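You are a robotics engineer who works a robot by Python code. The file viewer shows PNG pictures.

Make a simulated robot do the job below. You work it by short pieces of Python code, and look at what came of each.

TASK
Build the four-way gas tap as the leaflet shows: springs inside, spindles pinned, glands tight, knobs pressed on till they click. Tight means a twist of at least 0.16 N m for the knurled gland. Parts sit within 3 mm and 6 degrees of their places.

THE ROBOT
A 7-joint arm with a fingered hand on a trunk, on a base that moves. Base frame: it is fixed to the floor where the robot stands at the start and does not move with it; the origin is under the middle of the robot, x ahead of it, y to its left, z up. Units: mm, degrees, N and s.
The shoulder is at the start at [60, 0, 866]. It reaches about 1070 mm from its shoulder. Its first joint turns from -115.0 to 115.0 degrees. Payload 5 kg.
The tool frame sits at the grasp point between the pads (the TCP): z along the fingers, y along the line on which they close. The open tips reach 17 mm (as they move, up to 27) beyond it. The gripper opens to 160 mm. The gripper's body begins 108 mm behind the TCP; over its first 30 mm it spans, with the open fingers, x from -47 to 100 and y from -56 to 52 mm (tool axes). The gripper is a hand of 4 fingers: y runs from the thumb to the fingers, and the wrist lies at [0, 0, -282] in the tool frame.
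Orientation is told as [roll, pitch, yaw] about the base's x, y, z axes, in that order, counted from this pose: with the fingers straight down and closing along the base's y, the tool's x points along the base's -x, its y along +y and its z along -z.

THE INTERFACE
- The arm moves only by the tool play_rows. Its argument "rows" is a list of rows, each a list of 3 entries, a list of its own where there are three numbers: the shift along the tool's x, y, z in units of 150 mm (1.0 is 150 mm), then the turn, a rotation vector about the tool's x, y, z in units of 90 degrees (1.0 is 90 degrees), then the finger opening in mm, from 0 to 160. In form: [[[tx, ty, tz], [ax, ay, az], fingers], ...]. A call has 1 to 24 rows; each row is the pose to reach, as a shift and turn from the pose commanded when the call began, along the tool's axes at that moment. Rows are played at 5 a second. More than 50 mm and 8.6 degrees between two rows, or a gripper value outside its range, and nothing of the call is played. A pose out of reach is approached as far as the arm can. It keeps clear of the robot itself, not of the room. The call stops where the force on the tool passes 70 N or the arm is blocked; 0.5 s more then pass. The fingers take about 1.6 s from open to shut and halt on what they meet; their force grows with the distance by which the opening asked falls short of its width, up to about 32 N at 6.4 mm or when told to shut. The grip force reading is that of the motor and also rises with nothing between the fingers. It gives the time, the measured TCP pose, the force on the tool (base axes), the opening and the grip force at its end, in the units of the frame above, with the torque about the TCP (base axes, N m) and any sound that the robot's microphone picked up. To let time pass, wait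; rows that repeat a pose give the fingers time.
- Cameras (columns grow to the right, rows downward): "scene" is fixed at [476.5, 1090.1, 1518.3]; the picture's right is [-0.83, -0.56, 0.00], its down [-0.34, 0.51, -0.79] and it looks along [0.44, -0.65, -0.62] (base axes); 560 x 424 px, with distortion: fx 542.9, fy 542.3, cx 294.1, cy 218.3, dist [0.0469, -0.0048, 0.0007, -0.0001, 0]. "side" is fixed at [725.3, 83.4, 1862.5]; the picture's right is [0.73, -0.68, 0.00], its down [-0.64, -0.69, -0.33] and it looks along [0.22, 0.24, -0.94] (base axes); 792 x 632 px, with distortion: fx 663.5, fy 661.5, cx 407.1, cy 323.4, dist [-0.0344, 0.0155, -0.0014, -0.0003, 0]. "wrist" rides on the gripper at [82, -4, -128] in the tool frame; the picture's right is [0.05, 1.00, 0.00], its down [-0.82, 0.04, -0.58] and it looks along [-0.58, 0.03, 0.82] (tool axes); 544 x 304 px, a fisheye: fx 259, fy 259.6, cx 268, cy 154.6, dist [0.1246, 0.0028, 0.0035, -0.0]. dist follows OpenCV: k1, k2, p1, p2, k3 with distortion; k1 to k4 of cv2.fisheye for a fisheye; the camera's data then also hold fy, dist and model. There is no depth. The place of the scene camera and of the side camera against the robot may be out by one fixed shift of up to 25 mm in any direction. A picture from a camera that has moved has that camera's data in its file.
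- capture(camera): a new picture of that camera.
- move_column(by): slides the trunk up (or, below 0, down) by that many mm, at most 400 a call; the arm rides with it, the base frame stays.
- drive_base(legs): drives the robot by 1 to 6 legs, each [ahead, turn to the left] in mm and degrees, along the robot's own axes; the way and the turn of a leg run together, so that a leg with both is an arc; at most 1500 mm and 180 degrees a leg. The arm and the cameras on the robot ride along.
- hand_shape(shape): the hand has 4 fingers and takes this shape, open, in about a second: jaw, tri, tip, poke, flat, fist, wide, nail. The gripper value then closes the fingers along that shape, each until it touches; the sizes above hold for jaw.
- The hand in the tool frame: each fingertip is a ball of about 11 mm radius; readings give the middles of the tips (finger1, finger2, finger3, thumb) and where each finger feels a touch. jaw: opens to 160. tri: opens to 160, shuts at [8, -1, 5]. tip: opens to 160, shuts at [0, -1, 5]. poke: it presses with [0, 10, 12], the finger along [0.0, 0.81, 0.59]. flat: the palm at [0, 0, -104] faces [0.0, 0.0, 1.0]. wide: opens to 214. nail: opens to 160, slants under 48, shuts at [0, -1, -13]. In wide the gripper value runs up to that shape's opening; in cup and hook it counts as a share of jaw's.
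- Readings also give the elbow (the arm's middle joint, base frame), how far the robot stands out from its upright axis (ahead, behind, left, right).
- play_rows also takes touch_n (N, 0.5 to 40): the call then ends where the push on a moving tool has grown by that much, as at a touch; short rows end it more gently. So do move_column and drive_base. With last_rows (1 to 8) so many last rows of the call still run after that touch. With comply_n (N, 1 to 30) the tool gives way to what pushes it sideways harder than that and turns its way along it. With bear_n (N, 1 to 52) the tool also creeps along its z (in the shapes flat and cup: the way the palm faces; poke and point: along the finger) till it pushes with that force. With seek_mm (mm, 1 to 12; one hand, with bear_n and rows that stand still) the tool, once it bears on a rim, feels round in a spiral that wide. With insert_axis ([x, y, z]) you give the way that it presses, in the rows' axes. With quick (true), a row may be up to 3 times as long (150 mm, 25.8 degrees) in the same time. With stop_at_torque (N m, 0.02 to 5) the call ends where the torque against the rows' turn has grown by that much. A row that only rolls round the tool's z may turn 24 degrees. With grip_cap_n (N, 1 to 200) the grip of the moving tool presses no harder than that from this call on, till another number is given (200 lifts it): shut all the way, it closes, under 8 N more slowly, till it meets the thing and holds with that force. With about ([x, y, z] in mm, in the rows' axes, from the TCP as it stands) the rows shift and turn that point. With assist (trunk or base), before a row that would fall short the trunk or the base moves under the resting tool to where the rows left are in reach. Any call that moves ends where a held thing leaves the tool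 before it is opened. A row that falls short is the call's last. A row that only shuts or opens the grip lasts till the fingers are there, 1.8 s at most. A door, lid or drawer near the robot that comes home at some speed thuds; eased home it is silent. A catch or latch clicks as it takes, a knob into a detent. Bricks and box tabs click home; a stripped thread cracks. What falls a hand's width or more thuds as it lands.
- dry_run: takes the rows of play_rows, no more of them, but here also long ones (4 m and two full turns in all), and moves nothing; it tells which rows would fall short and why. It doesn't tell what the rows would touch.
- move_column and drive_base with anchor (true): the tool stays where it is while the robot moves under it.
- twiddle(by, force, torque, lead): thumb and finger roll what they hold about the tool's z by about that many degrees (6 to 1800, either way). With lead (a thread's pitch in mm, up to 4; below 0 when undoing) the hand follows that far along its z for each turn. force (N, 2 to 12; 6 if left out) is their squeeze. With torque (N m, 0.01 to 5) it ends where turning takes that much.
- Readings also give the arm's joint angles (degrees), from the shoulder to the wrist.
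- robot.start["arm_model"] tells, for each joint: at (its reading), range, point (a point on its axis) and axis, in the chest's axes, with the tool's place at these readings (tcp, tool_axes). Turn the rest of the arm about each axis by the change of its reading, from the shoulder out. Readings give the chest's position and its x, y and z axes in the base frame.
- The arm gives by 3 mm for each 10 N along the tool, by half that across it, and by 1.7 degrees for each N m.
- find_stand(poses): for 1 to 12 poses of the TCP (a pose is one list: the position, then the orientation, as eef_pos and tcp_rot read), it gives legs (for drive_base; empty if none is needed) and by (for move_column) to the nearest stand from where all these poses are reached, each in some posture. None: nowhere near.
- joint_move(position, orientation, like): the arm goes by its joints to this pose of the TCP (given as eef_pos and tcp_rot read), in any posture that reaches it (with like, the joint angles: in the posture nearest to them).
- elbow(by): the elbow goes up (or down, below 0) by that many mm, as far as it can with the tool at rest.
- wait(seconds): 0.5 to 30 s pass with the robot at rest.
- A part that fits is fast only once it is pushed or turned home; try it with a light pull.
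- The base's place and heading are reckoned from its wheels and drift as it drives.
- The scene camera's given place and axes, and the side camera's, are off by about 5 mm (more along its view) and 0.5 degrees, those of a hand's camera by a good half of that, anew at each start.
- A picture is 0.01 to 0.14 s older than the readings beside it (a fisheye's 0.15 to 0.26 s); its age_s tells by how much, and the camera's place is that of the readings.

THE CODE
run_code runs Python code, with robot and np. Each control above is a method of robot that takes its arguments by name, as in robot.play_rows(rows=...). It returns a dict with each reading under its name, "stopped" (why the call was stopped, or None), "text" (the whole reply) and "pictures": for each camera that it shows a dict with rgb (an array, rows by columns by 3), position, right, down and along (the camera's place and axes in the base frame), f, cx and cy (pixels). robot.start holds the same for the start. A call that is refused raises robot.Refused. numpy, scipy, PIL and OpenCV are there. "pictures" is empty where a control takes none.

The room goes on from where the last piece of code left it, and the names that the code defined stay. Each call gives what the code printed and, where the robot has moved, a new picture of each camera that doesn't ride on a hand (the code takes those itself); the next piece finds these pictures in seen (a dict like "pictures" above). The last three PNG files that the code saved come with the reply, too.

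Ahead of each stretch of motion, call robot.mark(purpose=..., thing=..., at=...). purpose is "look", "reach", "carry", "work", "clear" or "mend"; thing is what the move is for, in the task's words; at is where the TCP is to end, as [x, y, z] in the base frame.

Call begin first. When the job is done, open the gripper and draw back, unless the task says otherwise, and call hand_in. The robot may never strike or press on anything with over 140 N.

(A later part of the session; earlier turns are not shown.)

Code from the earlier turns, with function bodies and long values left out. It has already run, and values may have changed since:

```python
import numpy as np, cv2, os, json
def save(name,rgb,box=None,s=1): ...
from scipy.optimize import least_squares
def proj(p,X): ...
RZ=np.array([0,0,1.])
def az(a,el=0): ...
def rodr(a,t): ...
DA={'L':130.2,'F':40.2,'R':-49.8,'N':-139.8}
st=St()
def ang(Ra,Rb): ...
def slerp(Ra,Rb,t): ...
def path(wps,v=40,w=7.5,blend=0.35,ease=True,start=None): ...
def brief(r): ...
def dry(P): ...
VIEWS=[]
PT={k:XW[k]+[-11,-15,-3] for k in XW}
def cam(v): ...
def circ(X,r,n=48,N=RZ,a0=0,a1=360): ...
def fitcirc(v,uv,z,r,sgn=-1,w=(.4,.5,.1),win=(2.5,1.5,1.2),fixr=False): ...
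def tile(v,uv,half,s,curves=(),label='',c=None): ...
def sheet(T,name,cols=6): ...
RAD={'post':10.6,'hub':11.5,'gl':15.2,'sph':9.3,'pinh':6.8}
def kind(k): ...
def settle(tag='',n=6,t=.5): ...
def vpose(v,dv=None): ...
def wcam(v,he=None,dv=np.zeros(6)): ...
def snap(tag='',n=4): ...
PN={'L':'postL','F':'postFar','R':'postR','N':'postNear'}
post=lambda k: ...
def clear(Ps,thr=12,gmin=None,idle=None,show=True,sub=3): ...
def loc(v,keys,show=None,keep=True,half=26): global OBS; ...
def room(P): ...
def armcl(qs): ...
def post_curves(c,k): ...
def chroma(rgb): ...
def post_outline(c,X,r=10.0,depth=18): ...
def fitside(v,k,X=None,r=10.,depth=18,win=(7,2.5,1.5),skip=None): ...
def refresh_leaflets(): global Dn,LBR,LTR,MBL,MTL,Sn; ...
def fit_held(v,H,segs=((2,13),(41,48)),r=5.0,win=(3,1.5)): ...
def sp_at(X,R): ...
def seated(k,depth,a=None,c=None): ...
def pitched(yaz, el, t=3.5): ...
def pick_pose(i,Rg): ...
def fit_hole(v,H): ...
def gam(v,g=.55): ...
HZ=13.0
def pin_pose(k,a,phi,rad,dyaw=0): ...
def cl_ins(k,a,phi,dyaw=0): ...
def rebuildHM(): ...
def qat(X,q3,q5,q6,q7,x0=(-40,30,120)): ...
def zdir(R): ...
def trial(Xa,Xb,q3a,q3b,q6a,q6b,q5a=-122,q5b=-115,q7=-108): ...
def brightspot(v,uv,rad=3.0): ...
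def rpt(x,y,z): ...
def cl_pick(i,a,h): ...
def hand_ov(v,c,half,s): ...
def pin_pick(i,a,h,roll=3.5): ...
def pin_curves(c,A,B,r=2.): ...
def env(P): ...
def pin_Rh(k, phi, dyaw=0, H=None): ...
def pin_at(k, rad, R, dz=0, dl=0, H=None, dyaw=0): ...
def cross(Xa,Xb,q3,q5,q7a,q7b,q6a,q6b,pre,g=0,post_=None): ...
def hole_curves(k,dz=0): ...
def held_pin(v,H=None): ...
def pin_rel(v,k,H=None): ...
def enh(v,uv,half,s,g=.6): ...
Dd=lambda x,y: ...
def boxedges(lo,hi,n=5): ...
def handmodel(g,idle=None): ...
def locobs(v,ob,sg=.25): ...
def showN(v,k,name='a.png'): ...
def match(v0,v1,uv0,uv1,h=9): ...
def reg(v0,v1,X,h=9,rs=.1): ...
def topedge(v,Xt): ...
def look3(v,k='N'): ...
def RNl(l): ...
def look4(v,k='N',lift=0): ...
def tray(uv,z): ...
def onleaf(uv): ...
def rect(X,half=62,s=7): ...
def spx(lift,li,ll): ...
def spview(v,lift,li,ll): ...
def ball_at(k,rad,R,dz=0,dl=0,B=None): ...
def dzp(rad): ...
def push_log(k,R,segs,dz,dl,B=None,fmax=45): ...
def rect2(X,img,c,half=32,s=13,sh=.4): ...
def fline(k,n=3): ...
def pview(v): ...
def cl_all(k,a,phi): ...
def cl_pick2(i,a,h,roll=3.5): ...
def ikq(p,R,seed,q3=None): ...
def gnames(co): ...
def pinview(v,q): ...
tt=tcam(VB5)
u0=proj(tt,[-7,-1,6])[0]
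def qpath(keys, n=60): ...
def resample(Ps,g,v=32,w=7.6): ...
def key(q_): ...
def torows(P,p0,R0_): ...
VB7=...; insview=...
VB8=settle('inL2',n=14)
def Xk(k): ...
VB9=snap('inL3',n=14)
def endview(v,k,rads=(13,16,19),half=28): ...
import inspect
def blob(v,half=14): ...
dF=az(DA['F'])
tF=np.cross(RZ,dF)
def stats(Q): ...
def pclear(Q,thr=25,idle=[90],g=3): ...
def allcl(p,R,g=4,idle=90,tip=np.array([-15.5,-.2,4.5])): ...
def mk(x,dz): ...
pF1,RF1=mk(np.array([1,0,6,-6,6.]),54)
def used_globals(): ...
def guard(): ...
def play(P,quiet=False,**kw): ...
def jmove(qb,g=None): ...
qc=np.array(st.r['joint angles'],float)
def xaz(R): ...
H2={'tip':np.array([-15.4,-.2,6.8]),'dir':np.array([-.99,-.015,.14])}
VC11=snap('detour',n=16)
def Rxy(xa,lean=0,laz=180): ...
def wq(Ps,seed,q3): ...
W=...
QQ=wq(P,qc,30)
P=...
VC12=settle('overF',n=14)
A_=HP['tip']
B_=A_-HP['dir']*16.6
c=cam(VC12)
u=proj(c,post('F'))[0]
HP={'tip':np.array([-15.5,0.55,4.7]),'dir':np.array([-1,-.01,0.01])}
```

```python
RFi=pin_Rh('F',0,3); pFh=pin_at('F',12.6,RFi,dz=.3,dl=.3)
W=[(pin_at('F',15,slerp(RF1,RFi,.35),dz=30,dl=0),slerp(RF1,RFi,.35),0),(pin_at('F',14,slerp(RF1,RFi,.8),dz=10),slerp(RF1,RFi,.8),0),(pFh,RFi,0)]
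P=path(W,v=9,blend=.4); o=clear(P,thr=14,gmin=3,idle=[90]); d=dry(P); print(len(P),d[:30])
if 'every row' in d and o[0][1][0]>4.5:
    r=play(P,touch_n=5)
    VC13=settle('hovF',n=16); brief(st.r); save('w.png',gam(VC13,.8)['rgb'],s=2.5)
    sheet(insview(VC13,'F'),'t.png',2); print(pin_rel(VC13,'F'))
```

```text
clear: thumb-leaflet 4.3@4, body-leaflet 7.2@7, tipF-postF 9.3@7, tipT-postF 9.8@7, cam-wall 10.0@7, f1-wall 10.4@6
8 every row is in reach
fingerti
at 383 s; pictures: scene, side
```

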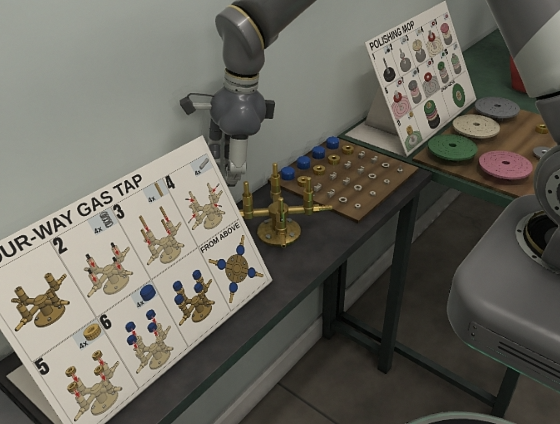

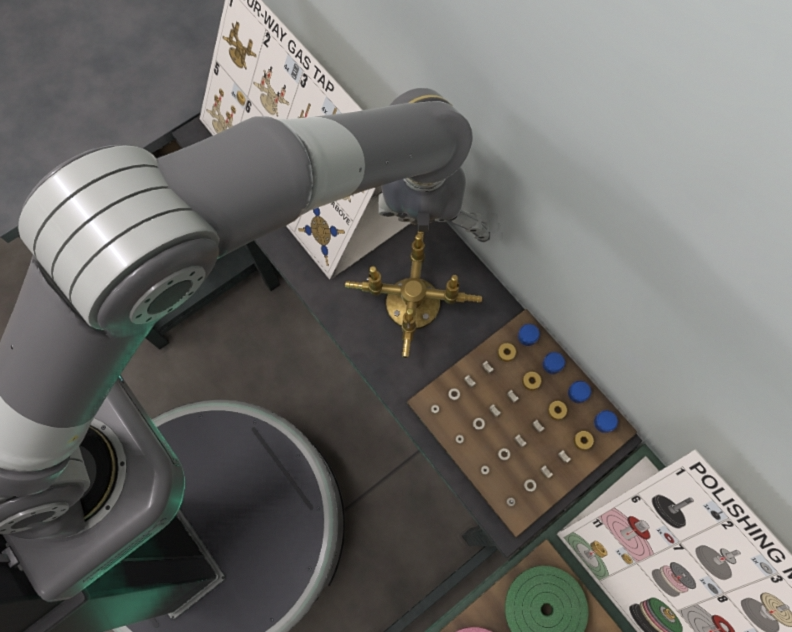

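```python
Ra=slerp(RF1,RFi,.15); Rb=slerp(RF1,RFi,.55)
W=[(pin_at('F',14.5,Ra,dz=28,dl=-2),Ra,0),(pin_at('F',13.6,Rb,dz=9,dl=-1.5),Rb,0),(pFh,RFi,0)]
P=path(W,v=9,w=3,blend=.4); o=clear(P,thr=14,gmin=3,idle=[90]); d=dry(P); print(len(P),d[:30])
if 'every row' in d and o[0][1][0]>6:
    r=play(P,touch_n=5)
    VC13=settle('hovF',n=16); brief(st.r); save('w.png',gam(VC13,.8)['rgb'],s=2.5)
    sheet(insview(VC13,'F'),'t.png',2); print(pin_rel(VC13,'F'))
```

```text
clear: body-leaflet 7.2@8, thumb-leaflet 7.5@5, tipF-postF 9.3@8, tipT-postF 9.7@6, cam-wall 10.0@8, f1-wall 10.4@8
9 every row is in reach
fingerti
err [-0.98  0.71  2.92] 0.45
clock: 385.4 | eef_pos: [1072.2, 404.9, 878.7] | tcp_rot: [-0.1, -0.2, -136.1] | force: [0.0, 0.5, 0.5] | moment: [-0.03, 0.01, 0.0] | grip_width: 0.1 | finger_force: 7.1 | fingertips: [[29.9, 6.4, 3.7], [-0.3, 11.1, 6.8], [-29.9, 93.7, 4.2], [0.0, -11.1, 3.8]] | touch: [-, [0.3, 2.8, 3.2], -, [0.4, -1.2, 3.6]] | joint angles: [3.5, 41.7, 11.0, 93.0, -24.5, 54.3, 39.1] | joints allow a turn about the tool's z of: [220.0, -230.0]
clock: 385.9 | eef_pos: [1072.3, 404.7, 878.8] | tcp_rot: [-0.1, -0.2, -136.1] | force: [0.5, 1.4, -0.2] | mean force: [0.1, 0.41, -0.28] | moment: [0.0, 0.0, -0.02] | grip_width: 0.1 | finger_force: 7.5 | fingertips: [[29.9, 6.4, 3.7], [-0.3, 11.1, 6.8], [-29.9, 93.7, 4.2], [0.0, -11.1, 3.8]] | touch: [-, [-0.1, 3.5, 4.3], -, [0.0, -0.6, 4.0]] | joint angles: [3.5, 41.7, 11.0, 93.0, -24.6, 54.2, 39.2]
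[12.33  1.03  3.5 ]
at 386 s; pictures: scene, side, w.png, t.png
```

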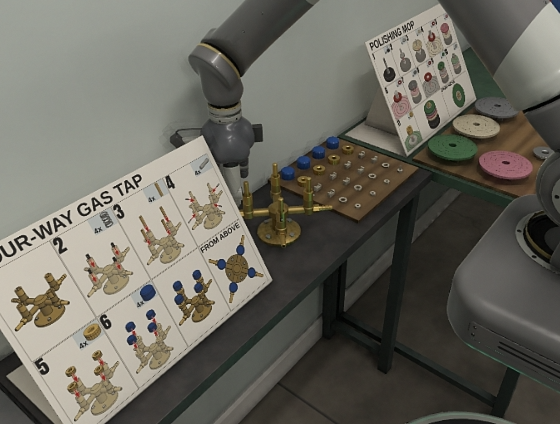

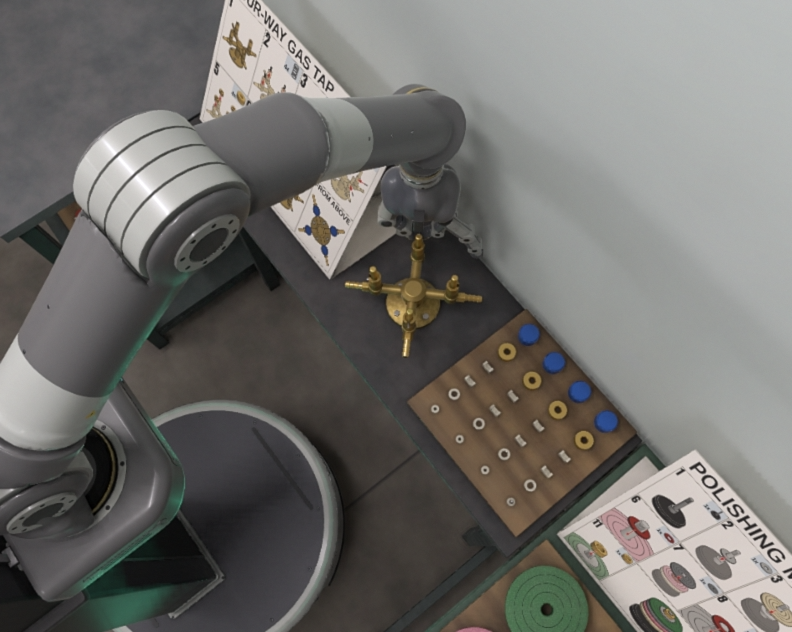

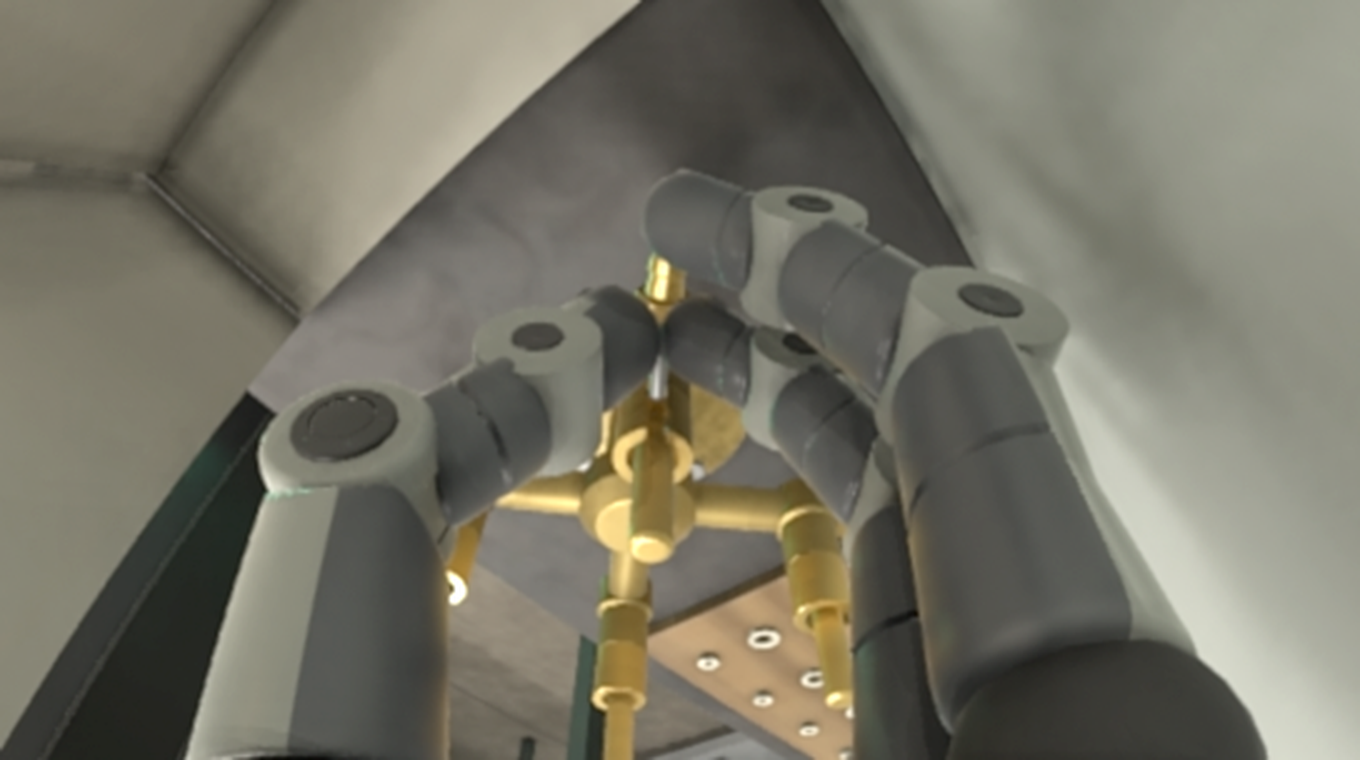

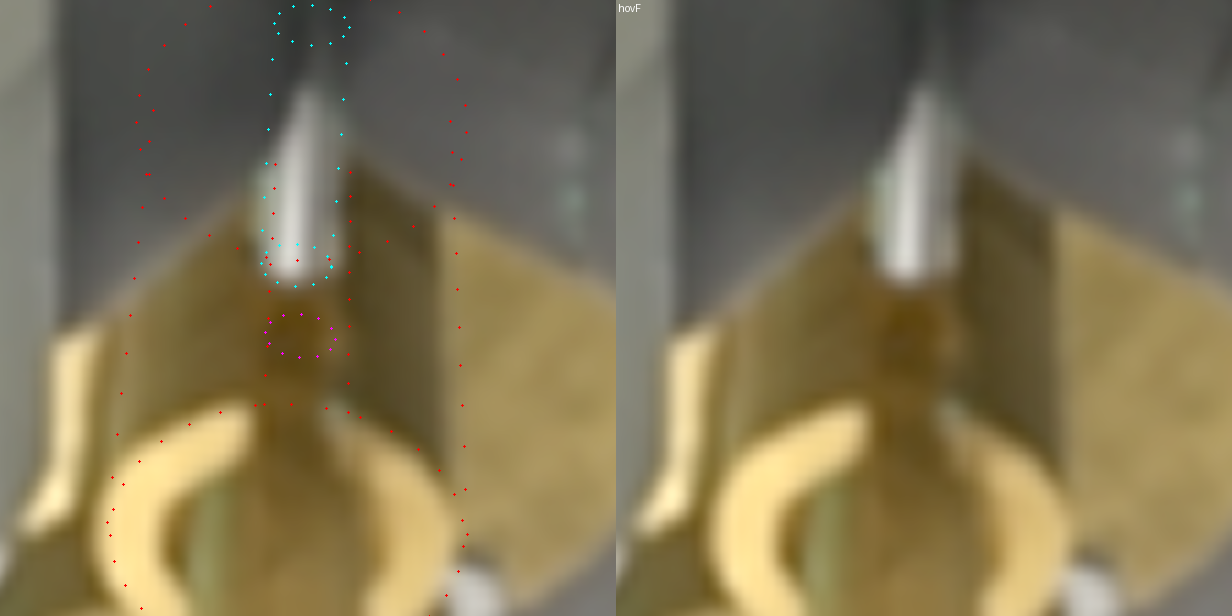

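```python
pp,RR=loc(VC13,['sph1','pinh1','pinh2','sph2'],'l.png',keep=False); print(pin_rel(VC13,'F'))
print(PN)
def locposts(v,ks,keys=(),skip={},prior=(1.,1.,1.,.12,.12,.12)):
    ob=[];T=[]
    for k in ks:
        uv,t=fitside(v,k,X=post(k),skip=skip.get(k),win=(3,1.5,1.2)); ob.append((post(k),uv,.25)); T.append(t)
    for k in keys:
        b=kind(k); w=(.1,.3,.6) if b in('sph','pinh') else (.6,.6,-.2)
        X,r_,e,n,uv=fitcirc(v,proj(cam(v),PT[k])[0],PT[k][2],RAD[b],w=w,win=(1.5,1.2)); ob.append((PT[k],uv,.2))
    def res(dv):
        c=wcam(v,None,dv); return np.r_[dv/prior,np.concatenate([(proj(c,X)[0]-uv)/s for X,uv,s in ob])]
    s=least_squares(res,np.zeros(6),loss='soft_l1'); v['dv']=s.x; p,R=vpose(v)
    print('dv',s.x,'true-cmd',p-v['cmd'][0],'res',s.fun[6:]*.22); return T
T=locposts(VC13,['F','N'],['sph1','pinh1','pinh2','sph2']); print(pin_rel(VC13,'F'))
sheet(T,'l.png',3); sheet(insview(VC13,'F'),'t.png',2)
```

```text
loc hovF dv [ 0.34 -0.57 -0.36  0.02 -0.04  0.02] true-cmd [-0.41 -0.16  2.95] [ 0.33 -0.27  0.31] res [ 0.02  0.08  0.23 -0.05  0.06 -0.16 -0.46  0.08] [('sph1', np.float64(9.32), 48), ('pinh1', np.float64(6.54), 48), ('pinh2', np.float64(6.43), 48), ('sph2', np.float64(9.97), 34)]
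[12.23  0.37  3.13]
{'L': 'postL', 'F': 'postFar', 'R': 'postR', 'N': 'postNear'}
F shift [-1.6   1.63  1.2 ] 17 0.18
N shift [ 0.25 -2.33  0.12] 22 0.15
dv [ 2.36  0.11  0.33  0.01  0.04 -0.2 ] true-cmd [1.61 0.52 3.63] res [ 0.21 -0.14 -0.46  2.17 -0.1   0.15  0.3  -0.04  0.13 -0.28 -0.6   0.01]
[14.2  -0.35  3.84]
at 386 s; pictures: l.png, t.png
```

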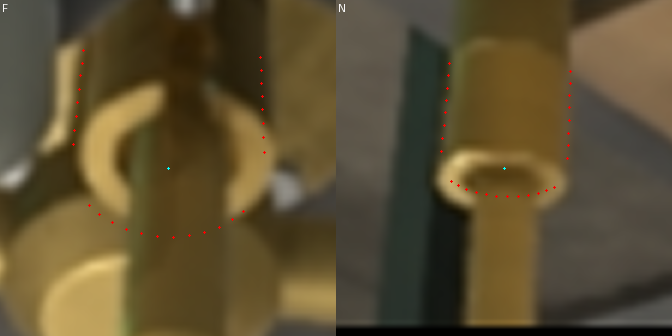

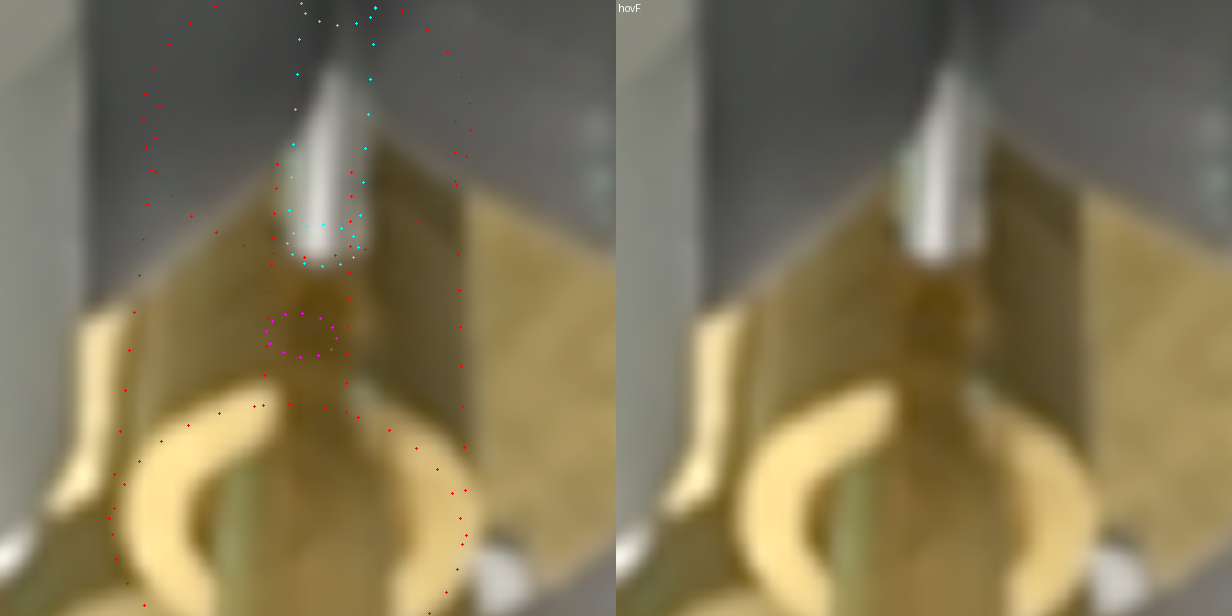

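```python
VC13.pop('dv'); pp,RR=loc(VC13,['sph1','pinh1','pinh2'],None,keep=False); print(pin_rel(VC13,'F')); T=insview(VC13,'F')
st.p=st.p+np.array([-.4,-.15,2.95]); RFi=RR.copy(); st.R=RFi
e=st.p+RFi@HP['tip']-(post('F')-[0,0,HZ]); print('now',e@dF,e@tF,e[2],'dir',RFi@HP['dir'],np.degrees(np.arctan2(*(-RFi@HP['dir'])[1::-1])))
robot.mark(purpose='work',thing='pin 3 into the far spindle',at=[float(x) for x in pin_at('F',0.5,RFi)])
P=path([(pin_at('F',11,RFi,dz=.4,dl=.2),RFi,0),(pin_at('F',6.8,RFi,dz=.2,dl=.2),RFi,0)],v=1.6,ease=False)
r=play(P,touch_n=3)
VC14=settle('inF1',n=16); brief(st.r)
pp,RR=loc(VC14,['sph1','pinh1','pinh2'],None,keep=False); print(pin_rel(VC14,'F'))
sheet(T[:1]+insview(VC14,'F'),'t.png',3)
```

```text
loc hovF dv [ 0.46 -0.43 -0.28  0.02 -0.03  0.05] true-cmd [-0.28 -0.02  3.03] [ 0.34 -0.27  0.33] res [-0.06  0.12  0.17 -0.02 -0.02 -0.14] [('sph1', np.float64(9.32), 48), ('pinh1', np.float64(6.55), 48), ('pinh2', np.float64(6.43), 48)]
[12.41  0.39  3.21]
now 12.240071175880988 0.36126509033551707 3.134248244557284 dir [-0.73 -0.69 -0.01] 43.41781205009601
err [-0.32  0.29 -0.1 ] 0.11
clock: 387.2 | eef_pos: [1068.4, 400.7, 875.7] | tcp_rot: [-0.1, -0.2, -136.1] | force: [-0.2, 0.4, 0.0] | moment: [0.01, -0.02, 0.01] | grip_width: 0.1 | finger_force: 7.1 | fingertips: [[29.9, 6.4, 3.7], [-0.3, 11.1, 6.8], [-29.9, 93.7, 4.2], [0.0, -11.1, 3.8]] | touch: [-, [0.4, 2.9, 3.5], -, [-0.7, -1.0, 3.7]] | joint angles: [3.8, 41.5, 10.9, 94.0, -24.3, 53.3, 39.2] | joints allow a turn about the tool's z of: [220.0, -230.0]
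clock: 387.7 | eef_pos: [1068.4, 400.8, 875.8] | tcp_rot: [-0.1, -0.2, -136.1] | force: [0.6, 0.1, -0.8] | mean force: [0.15, 0.16, 0.04] | moment: [0.0, 0.0, -0.02] | grip_width: 0.1 | finger_force: 7.3 | fingertips: [[29.9, 6.4, 3.7], [-0.3, 11.1, 6.8], [-29.9, 93.7, 4.2], [0.0, -11.1, 3.8]] | touch: [-, [0.2, 3.0, 4.2], -, [-0.2, -0.9, 3.7]] | joint angles: [3.8, 41.5, 10.9, 94.0, -24.3, 53.3, 39.2]
loc inF1 dv [ 0.65 -0.31 -0.66  0.04 -0.05  0.04] true-cmd [-0.35  0.37 -0.87] [-0.06  0.01  0.02] res [-0.02  0.12  0.19 -0.06 -0.07 -0.13] [('sph1', np.float64(9.29), 48), ('pinh1', np.float64(6.49), 48), ('pinh2', np.float64(6.54), 48)]
[ 6.76  0.7  -0.65]
at 388 s; pictures: scene, side, t.png
```

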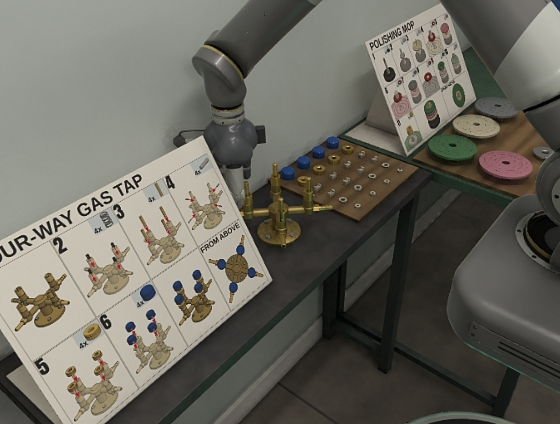

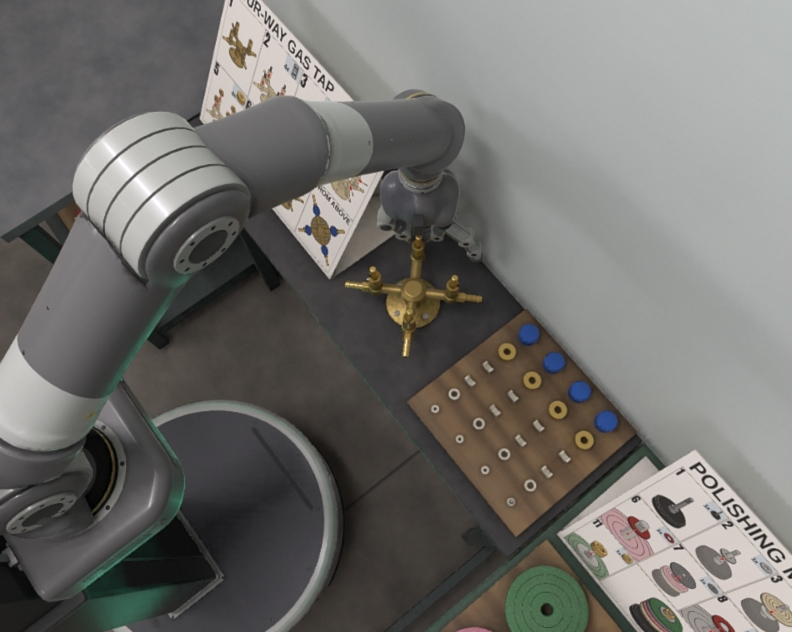

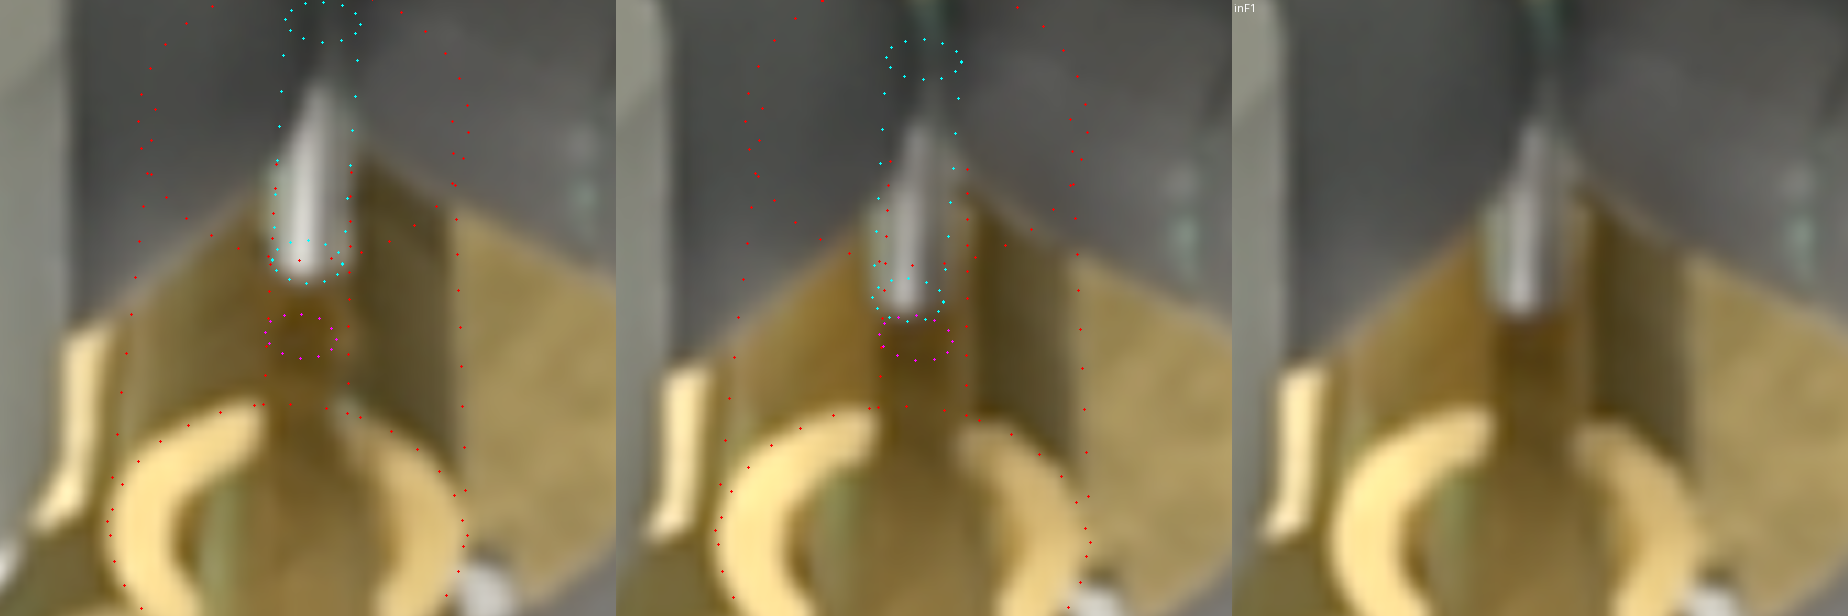

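```python
P=path([(pin_at('F',5.8,RFi,dz=1.1,dl=-.3),RFi,0),(pin_at('F',0.,RFi,dz=1.1,dl=-.4),RFi,0)],v=1.5,ease=False)
r=play(P,touch_n=4)
VC15=settle('inF2',n=16); brief(st.r)
pp,RR=loc(VC15,['sph1','pinh1','pinh2'],None,keep=False); print(pin_rel(VC15,'F'))
sheet(insview(VC15,'F')+insview(VB8,'L')[1:],'t.png',3)
```

```text
[resync] [ 1.99  2.32 -0.7 ]
clock: 389.4 | eef_pos: [1065.9, 397.9, 876.0] | tcp_rot: [-0.1, -0.2, -136.1] | force: [2.1, 0.7, -0.7] | moment: [0.02, -0.02, 0.05] | grip_width: 0.1 | finger_force: 7.5 | fingertips: [[29.9, 6.4, 3.7], [-0.3, 11.1, 6.8], [-29.9, 93.7, 4.2], [0.0, -11.1, 3.8]] | touch: [-, [-0.7, 3.1, 4.9], -, [0.0, -1.1, 4.9]] | joint angles: [4.1, 41.0, 10.9, 94.6, -24.2, 53.1, 39.0] | joints allow a turn about the tool's z of: [220.0, -230.0] | stopped in row 5: the force on the tool changed by as much as was asked; the commanded pose now lies on the row's line, as far along as the tool got
clock: 389.9 | eef_pos: [1065.9, 397.9, 876.0] | tcp_rot: [-0.1, -0.2, -136.1] | force: [1.4, 2.3, 0.0] | mean force: [2.11, 1.58, -0.06] | moment: [0.05, -0.05, 0.02] | grip_width: 0.1 | finger_force: 6.8 | fingertips: [[29.9, 6.4, 3.7], [-0.3, 11.1, 6.8], [-29.9, 93.7, 4.2], [0.0, -11.1, 3.8]] | touch: [-, [-0.2, 2.6, 3.8], -, [0.2, -0.8, 4.6]] | joint angles: [4.1, 41.0, 10.9, 94.6, -24.2, 53.1, 39.0]
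loc inF2 dv [ 0.36 -0.45 -0.24  0.03 -0.03  0.03] true-cmd [0.43 0.44 0.6 ] [-0.06 -0.03  0.04] res [-0.03  0.17  0.16 -0.02 -0.06 -0.22] [('sph1', np.float64(9.42), 48), ('pinh1', np.float64(6.48), 48), ('pinh2', np.float64(6.49), 48)]
[3.63 0.16 1.02]
at 390 s; pictures: scene, side, t.png
```

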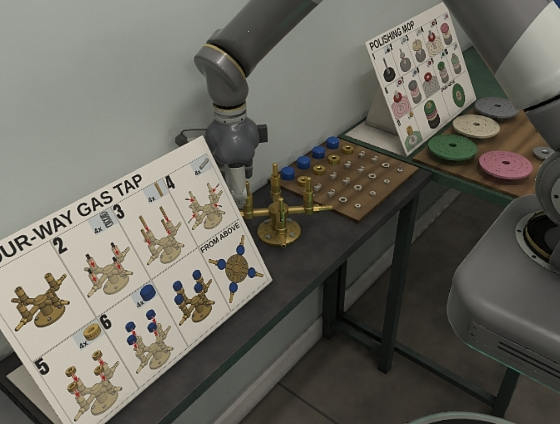

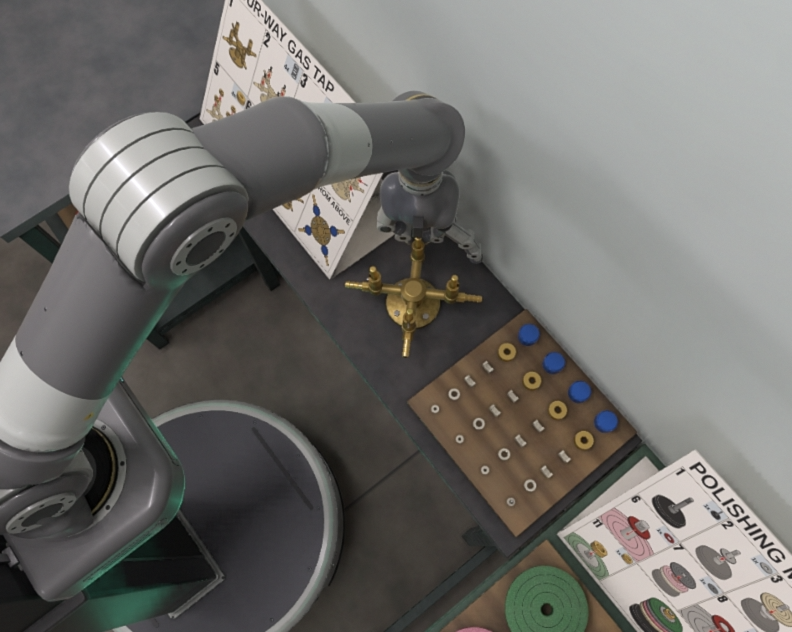

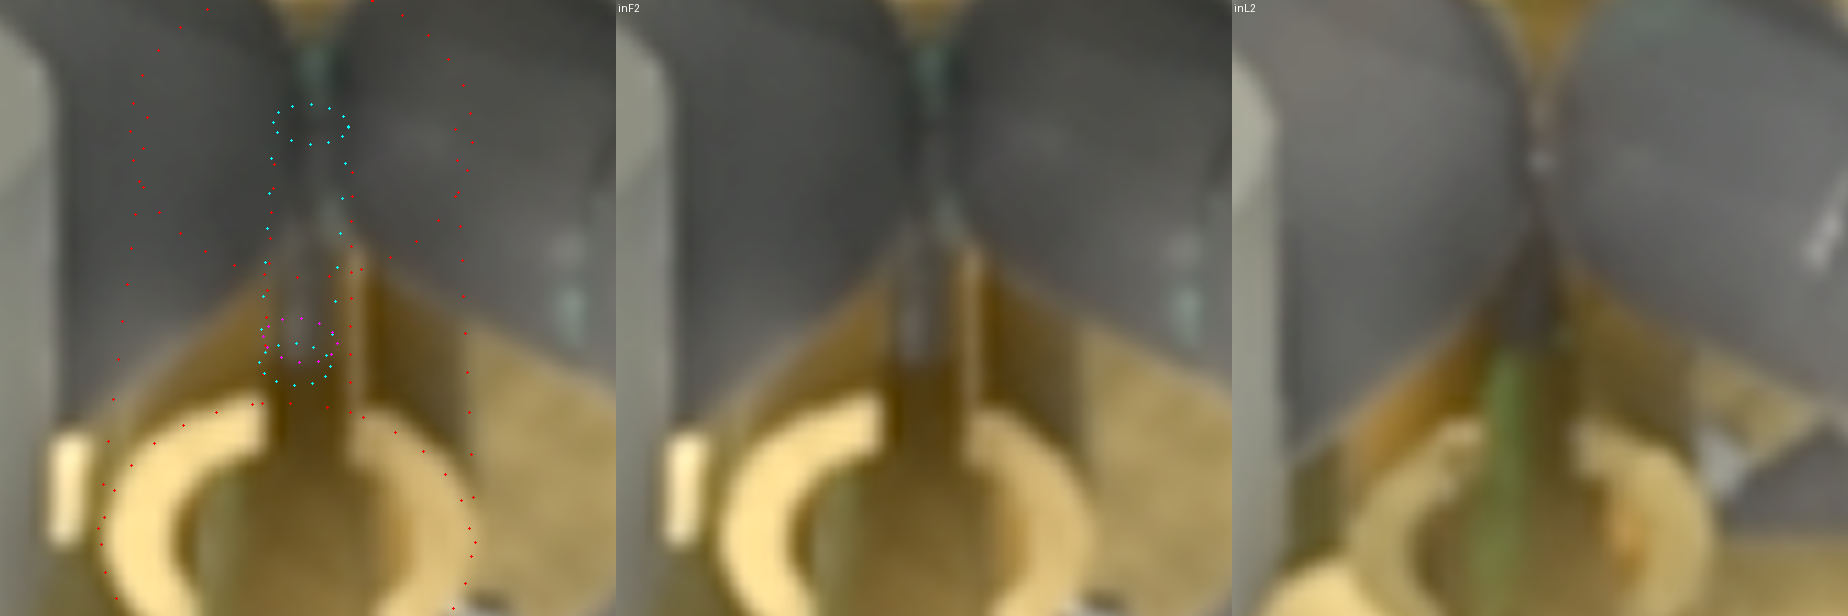

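```python
print(pin_rel(VB8,'L',H2),VB8['r'].get('mean force'),VB8['r'].get('force'),pin_rel(VB9,'L',H2))
A_=HP['tip']; B_=A_-HP['dir']*16.6; A2=H2['tip']; B2=A2-H2['dir']*16.6
ub=u0+[0,4]
def enh2(v,g=.55): return gam(v,g)
sheet([tile(enh2(v),ub,24,10,pin_curves(tt,A_,B_) if i<3 else pin_curves(tt,A2,B2),v['tag'],c=tt) for i,v in enumerate((VC13,VC14,VC15,VB7,VB8,VB9))],'t.png',3)
def sptop(v,k):
    c=cam(v); X=post(k)+[0,0,30.5]; u=proj(c,X)[0]; return tile(gam(v,.8),u,16,12,[circ(X,4.9,24),X[None]],v['tag'])
sheet([sptop(v,'F') for v in(VC13,VC14,VC15)],'l.png',3)
```

```text
[1.93 0.14 0.27] None [-0.9, 1.9, -0.8] [-0.41  0.19  0.22]
at 390 s; pictures: t.png, l.png
```

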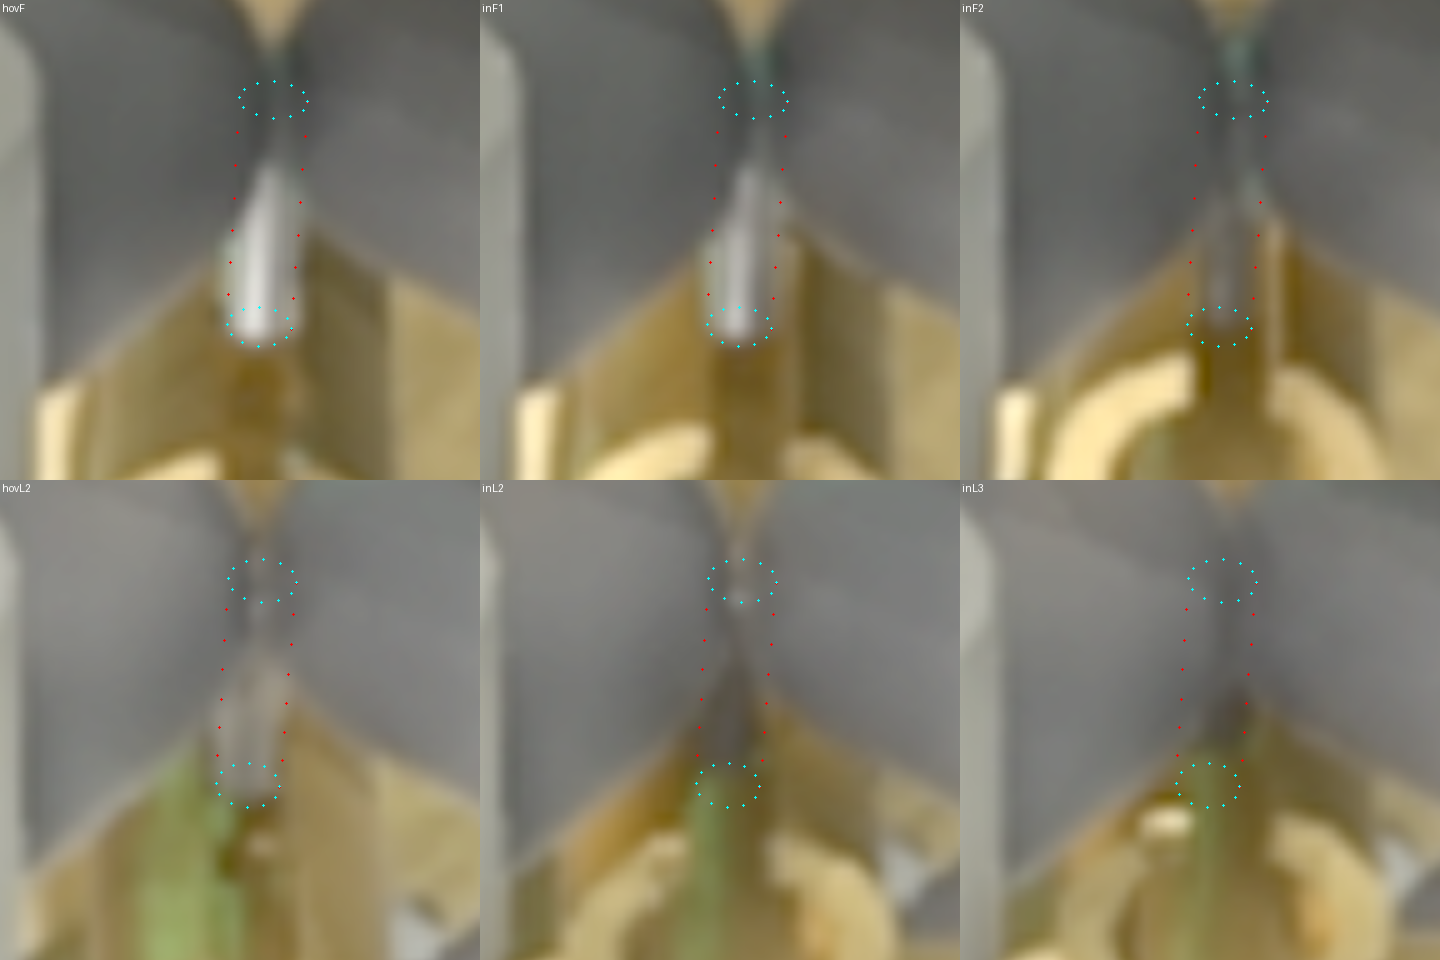

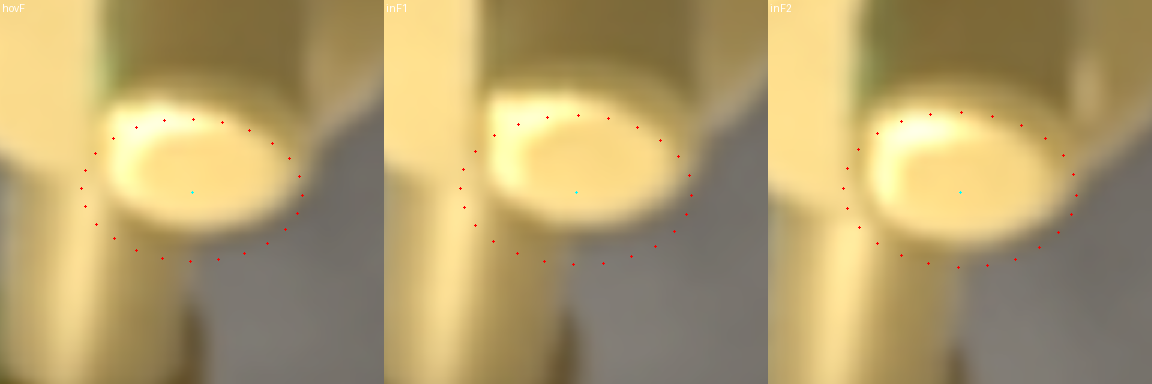

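```python
def stretch(v,lo,hi):
    w=dict(v); w['rgb']=np.clip((v['rgb'].astype(float)-lo)/(hi-lo)*255,0,255).astype(np.uint8); return w
VC16=snap('inF2b',n=40)
sheet([tile(stretch(v,15,90),u0+[0,2],22,12,[],v['tag'],c=tt) for v in (VC13,VC14,VC16)],'t.png',3)
for v in (VC13,VC14,VC16):
    L_=v['rgb'].astype(float); ys=np.arange(126,176); xs=np.interp(ys,[135,158,175],[263.6,262.2,261.3])
    from scipy.ndimage import map_coordinates
    print(v['tag'],'R',np.round(map_coordinates(L_[...,0],[ys,xs],order=1)).astype(int).tolist()); print('   B',np.round(map_coordinates(L_[...,2],[ys,xs],order=1)).astype(int).tolist())
    c=cam(v); H=post('F')-[0,0,HZ]; print('hole v at r=5, dz=-2,0,2',np.round([proj(c,H+dF*5+[0,0,z])[0][1] for z in(-2,0,2)],1) if 'dv' in v else '')
```

```text
hovF R [96, 88, 74, 56, 40, 30, 24, 22, 21, 22, 23, 23, 25, 26, 29, 36, 53, 72, 82, 91, 101, 110, 116, 122, 124, 129, 132, 137, 140, 142, 145, 147, 137, 99, 66, 52, 48, 47, 46, 46, 45, 45, 50, 55, 58, 57, 54, 51, 51, 54]
   B [46, 46, 43, 36, 29, 26, 23, 22, 22, 22, 22, 22, 23, 25, 27, 35, 50, 68, 77, 85, 94, 102, 108, 113, 116, 120, 124, 128, 132, 134, 137, 138, 125, 78, 34, 12, 5, 4, 6, 8, 6, 5, 7, 11, 11, 11, 10, 9, 9, 11]
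hole v at r=5, dz=-2,0,2 [162.2 164.1 166. ]
inF1 R [86, 79, 69, 55, 42, 32, 27, 24, 23, 22, 23, 23, 26, 28, 29, 36, 49, 66, 72, 73, 73, 75, 83, 92, 96, 99, 99, 98, 99, 103, 109, 112, 103, 71, 47, 41, 41, 40, 41, 44, 47, 50, 50, 50, 49, 51, 54, 57, 58, 60]
   B [40, 41, 40, 38, 34, 30, 29, 26, 25, 24, 23, 23, 26, 27, 29, 34, 47, 63, 68, 67, 66, 68, 75, 84, 87, 90, 90, 90, 92, 95, 102, 104, 90, 51, 18, 7, 6, 5, 5, 6, 8, 9, 9, 8, 7, 8, 10, 12, 13, 14]
hole v at r=5, dz=-2,0,2 [158.9 160.8 162.8]
inF2b R [54, 48, 39, 33, 32, 30, 27, 25, 25, 24, 22, 23, 25, 25, 26, 28, 29, 28, 30, 35, 40, 41, 41, 41, 42, 42, 43, 47, 50, 49, 47, 44, 39, 36, 37, 38, 38, 39, 40, 42, 45, 47, 49, 50, 53, 55, 56, 57, 59, 63]
   B [24, 27, 26, 28, 32, 32, 29, 26, 25, 23, 21, 22, 24, 25, 25, 26, 26, 24, 25, 29, 33, 33, 32, 31, 31, 29, 30, 34, 36, 35, 30, 25, 13, 6, 4, 3, 3, 3, 4, 4, 7, 8, 9, 10, 11, 12, 12, 12, 13, 16]
hole v at r=5, dz=-2,0,2
at 390 s; pictures: t.png
```

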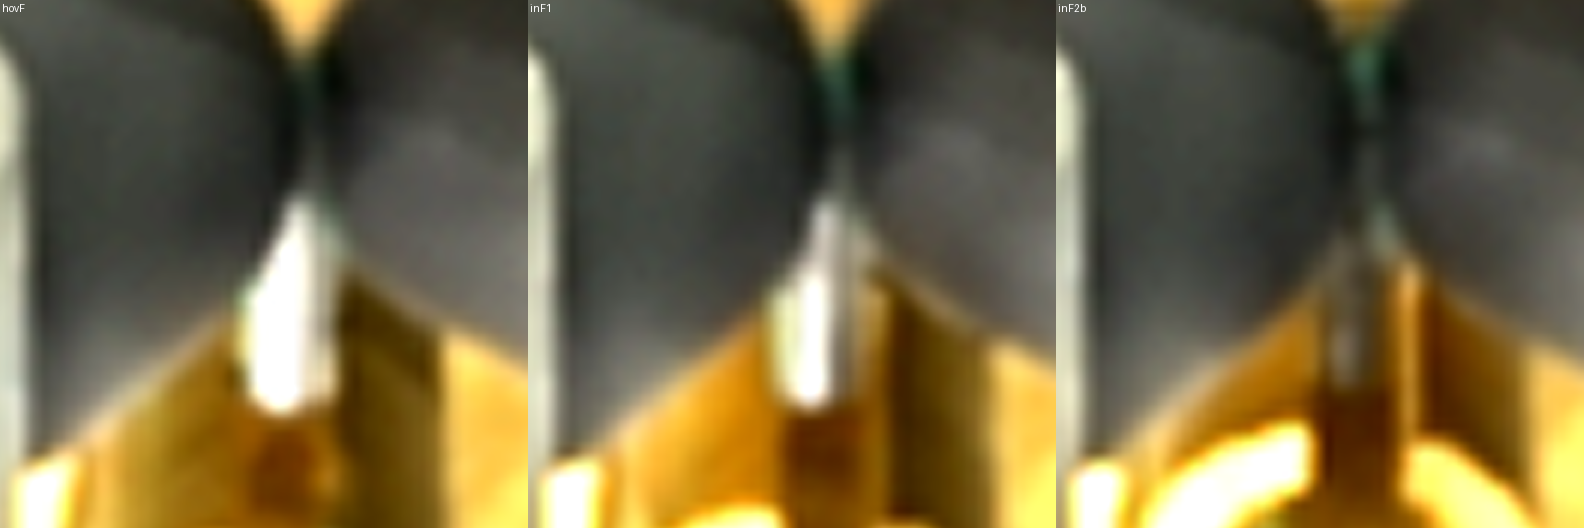

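```python
st.p=pin_at('F',2.6,RFi,1.1,-.35); st.R=RFi
P=[(pin_at('F',x,RFi,z,l),RFi,0) for x,z,l in((2.7,.5,-.3),(2.4,.2,-.2),(1.6,.2,-.2),(.8,.3,-.2),(0,.3,-.2),(-.8,.3,-.2))]
r=play(P,touch_n=3.5)
VC17=settle('inF3',n=24); brief(st.r)
pp,RR=loc(VC17,['sph1','pinh1','pinh2'],None,keep=False); print(pin_rel(VC17,'F'))
sheet([tile(stretch(v,10,130),u0+[0,6],24,11,[],v['tag'],c=tt) for v in (VC16,VC17)]+insview(VC17,'F')[:1],'t.png',3); sheet([sptop(v,'F') for v in(VC14,VC15,VC17)],'l.png',3)
```

```text
[resync] [ 3.34  3.89 -0.6 ]
clock: 391.7 | eef_pos: [1066.5, 399.1, 875.3] | tcp_rot: [-0.1, -0.2, -136.1] | force: [2.3, 1.7, 0.3] | moment: [0.0, 0.0, -0.01] | grip_width: 0.1 | finger_force: 7.3 | fingertips: [[29.9, 6.4, 3.7], [-0.3, 11.1, 6.8], [-29.9, 93.7, 4.2], [0.0, -11.1, 3.8]] | touch: [-, [0.5, 3.4, 5.0], -, [-0.1, -1.5, 4.5]] | joint angles: [4.1, 41.1, 10.9, 94.6, -24.1, 52.9, 39.0] | joints allow a turn about the tool's z of: [220.0, -230.0] | stopped in row 6: the force on the tool changed by as much as was asked; the commanded pose now lies on the row's line, as far along as the tool got
clock: 392.2 | eef_pos: [1066.5, 399.1, 875.3] | tcp_rot: [-0.1, -0.2, -136.1] | force: [2.2, 2.0, -0.1] | mean force: [1.85, 1.71, -0.15] | moment: [-0.01, 0.03, 0.01] | grip_width: 0.1 | finger_force: 7.7 | fingertips: [[29.9, 6.4, 3.7], [-0.3, 11.1, 6.8], [-29.9, 93.7, 4.2], [0.0, -11.1, 3.8]] | touch: [-, [-0.3, 2.7, 4.2], -, [-0.5, -0.8, 3.5]] | joint angles: [4.1, 41.1, 10.9, 94.6, -24.1, 52.9, 39.0]
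loc inF3 dv [-0.2  -0.19  0.11 -0.   -0.   -0.01] true-cmd [-0.41 -0.59  0.05] [-0.05 -0.07  0.06] res [-0.05  0.12  0.13 -0.04 -0.06 -0.06] [('sph1', np.float64(9.51), 48), ('pinh1', np.float64(6.51), 48), ('pinh2', np.float64(6.5), 48)]
[ 3.56  0.44 -0.24]
at 392 s; pictures: scene, side, t.png, l.png
```

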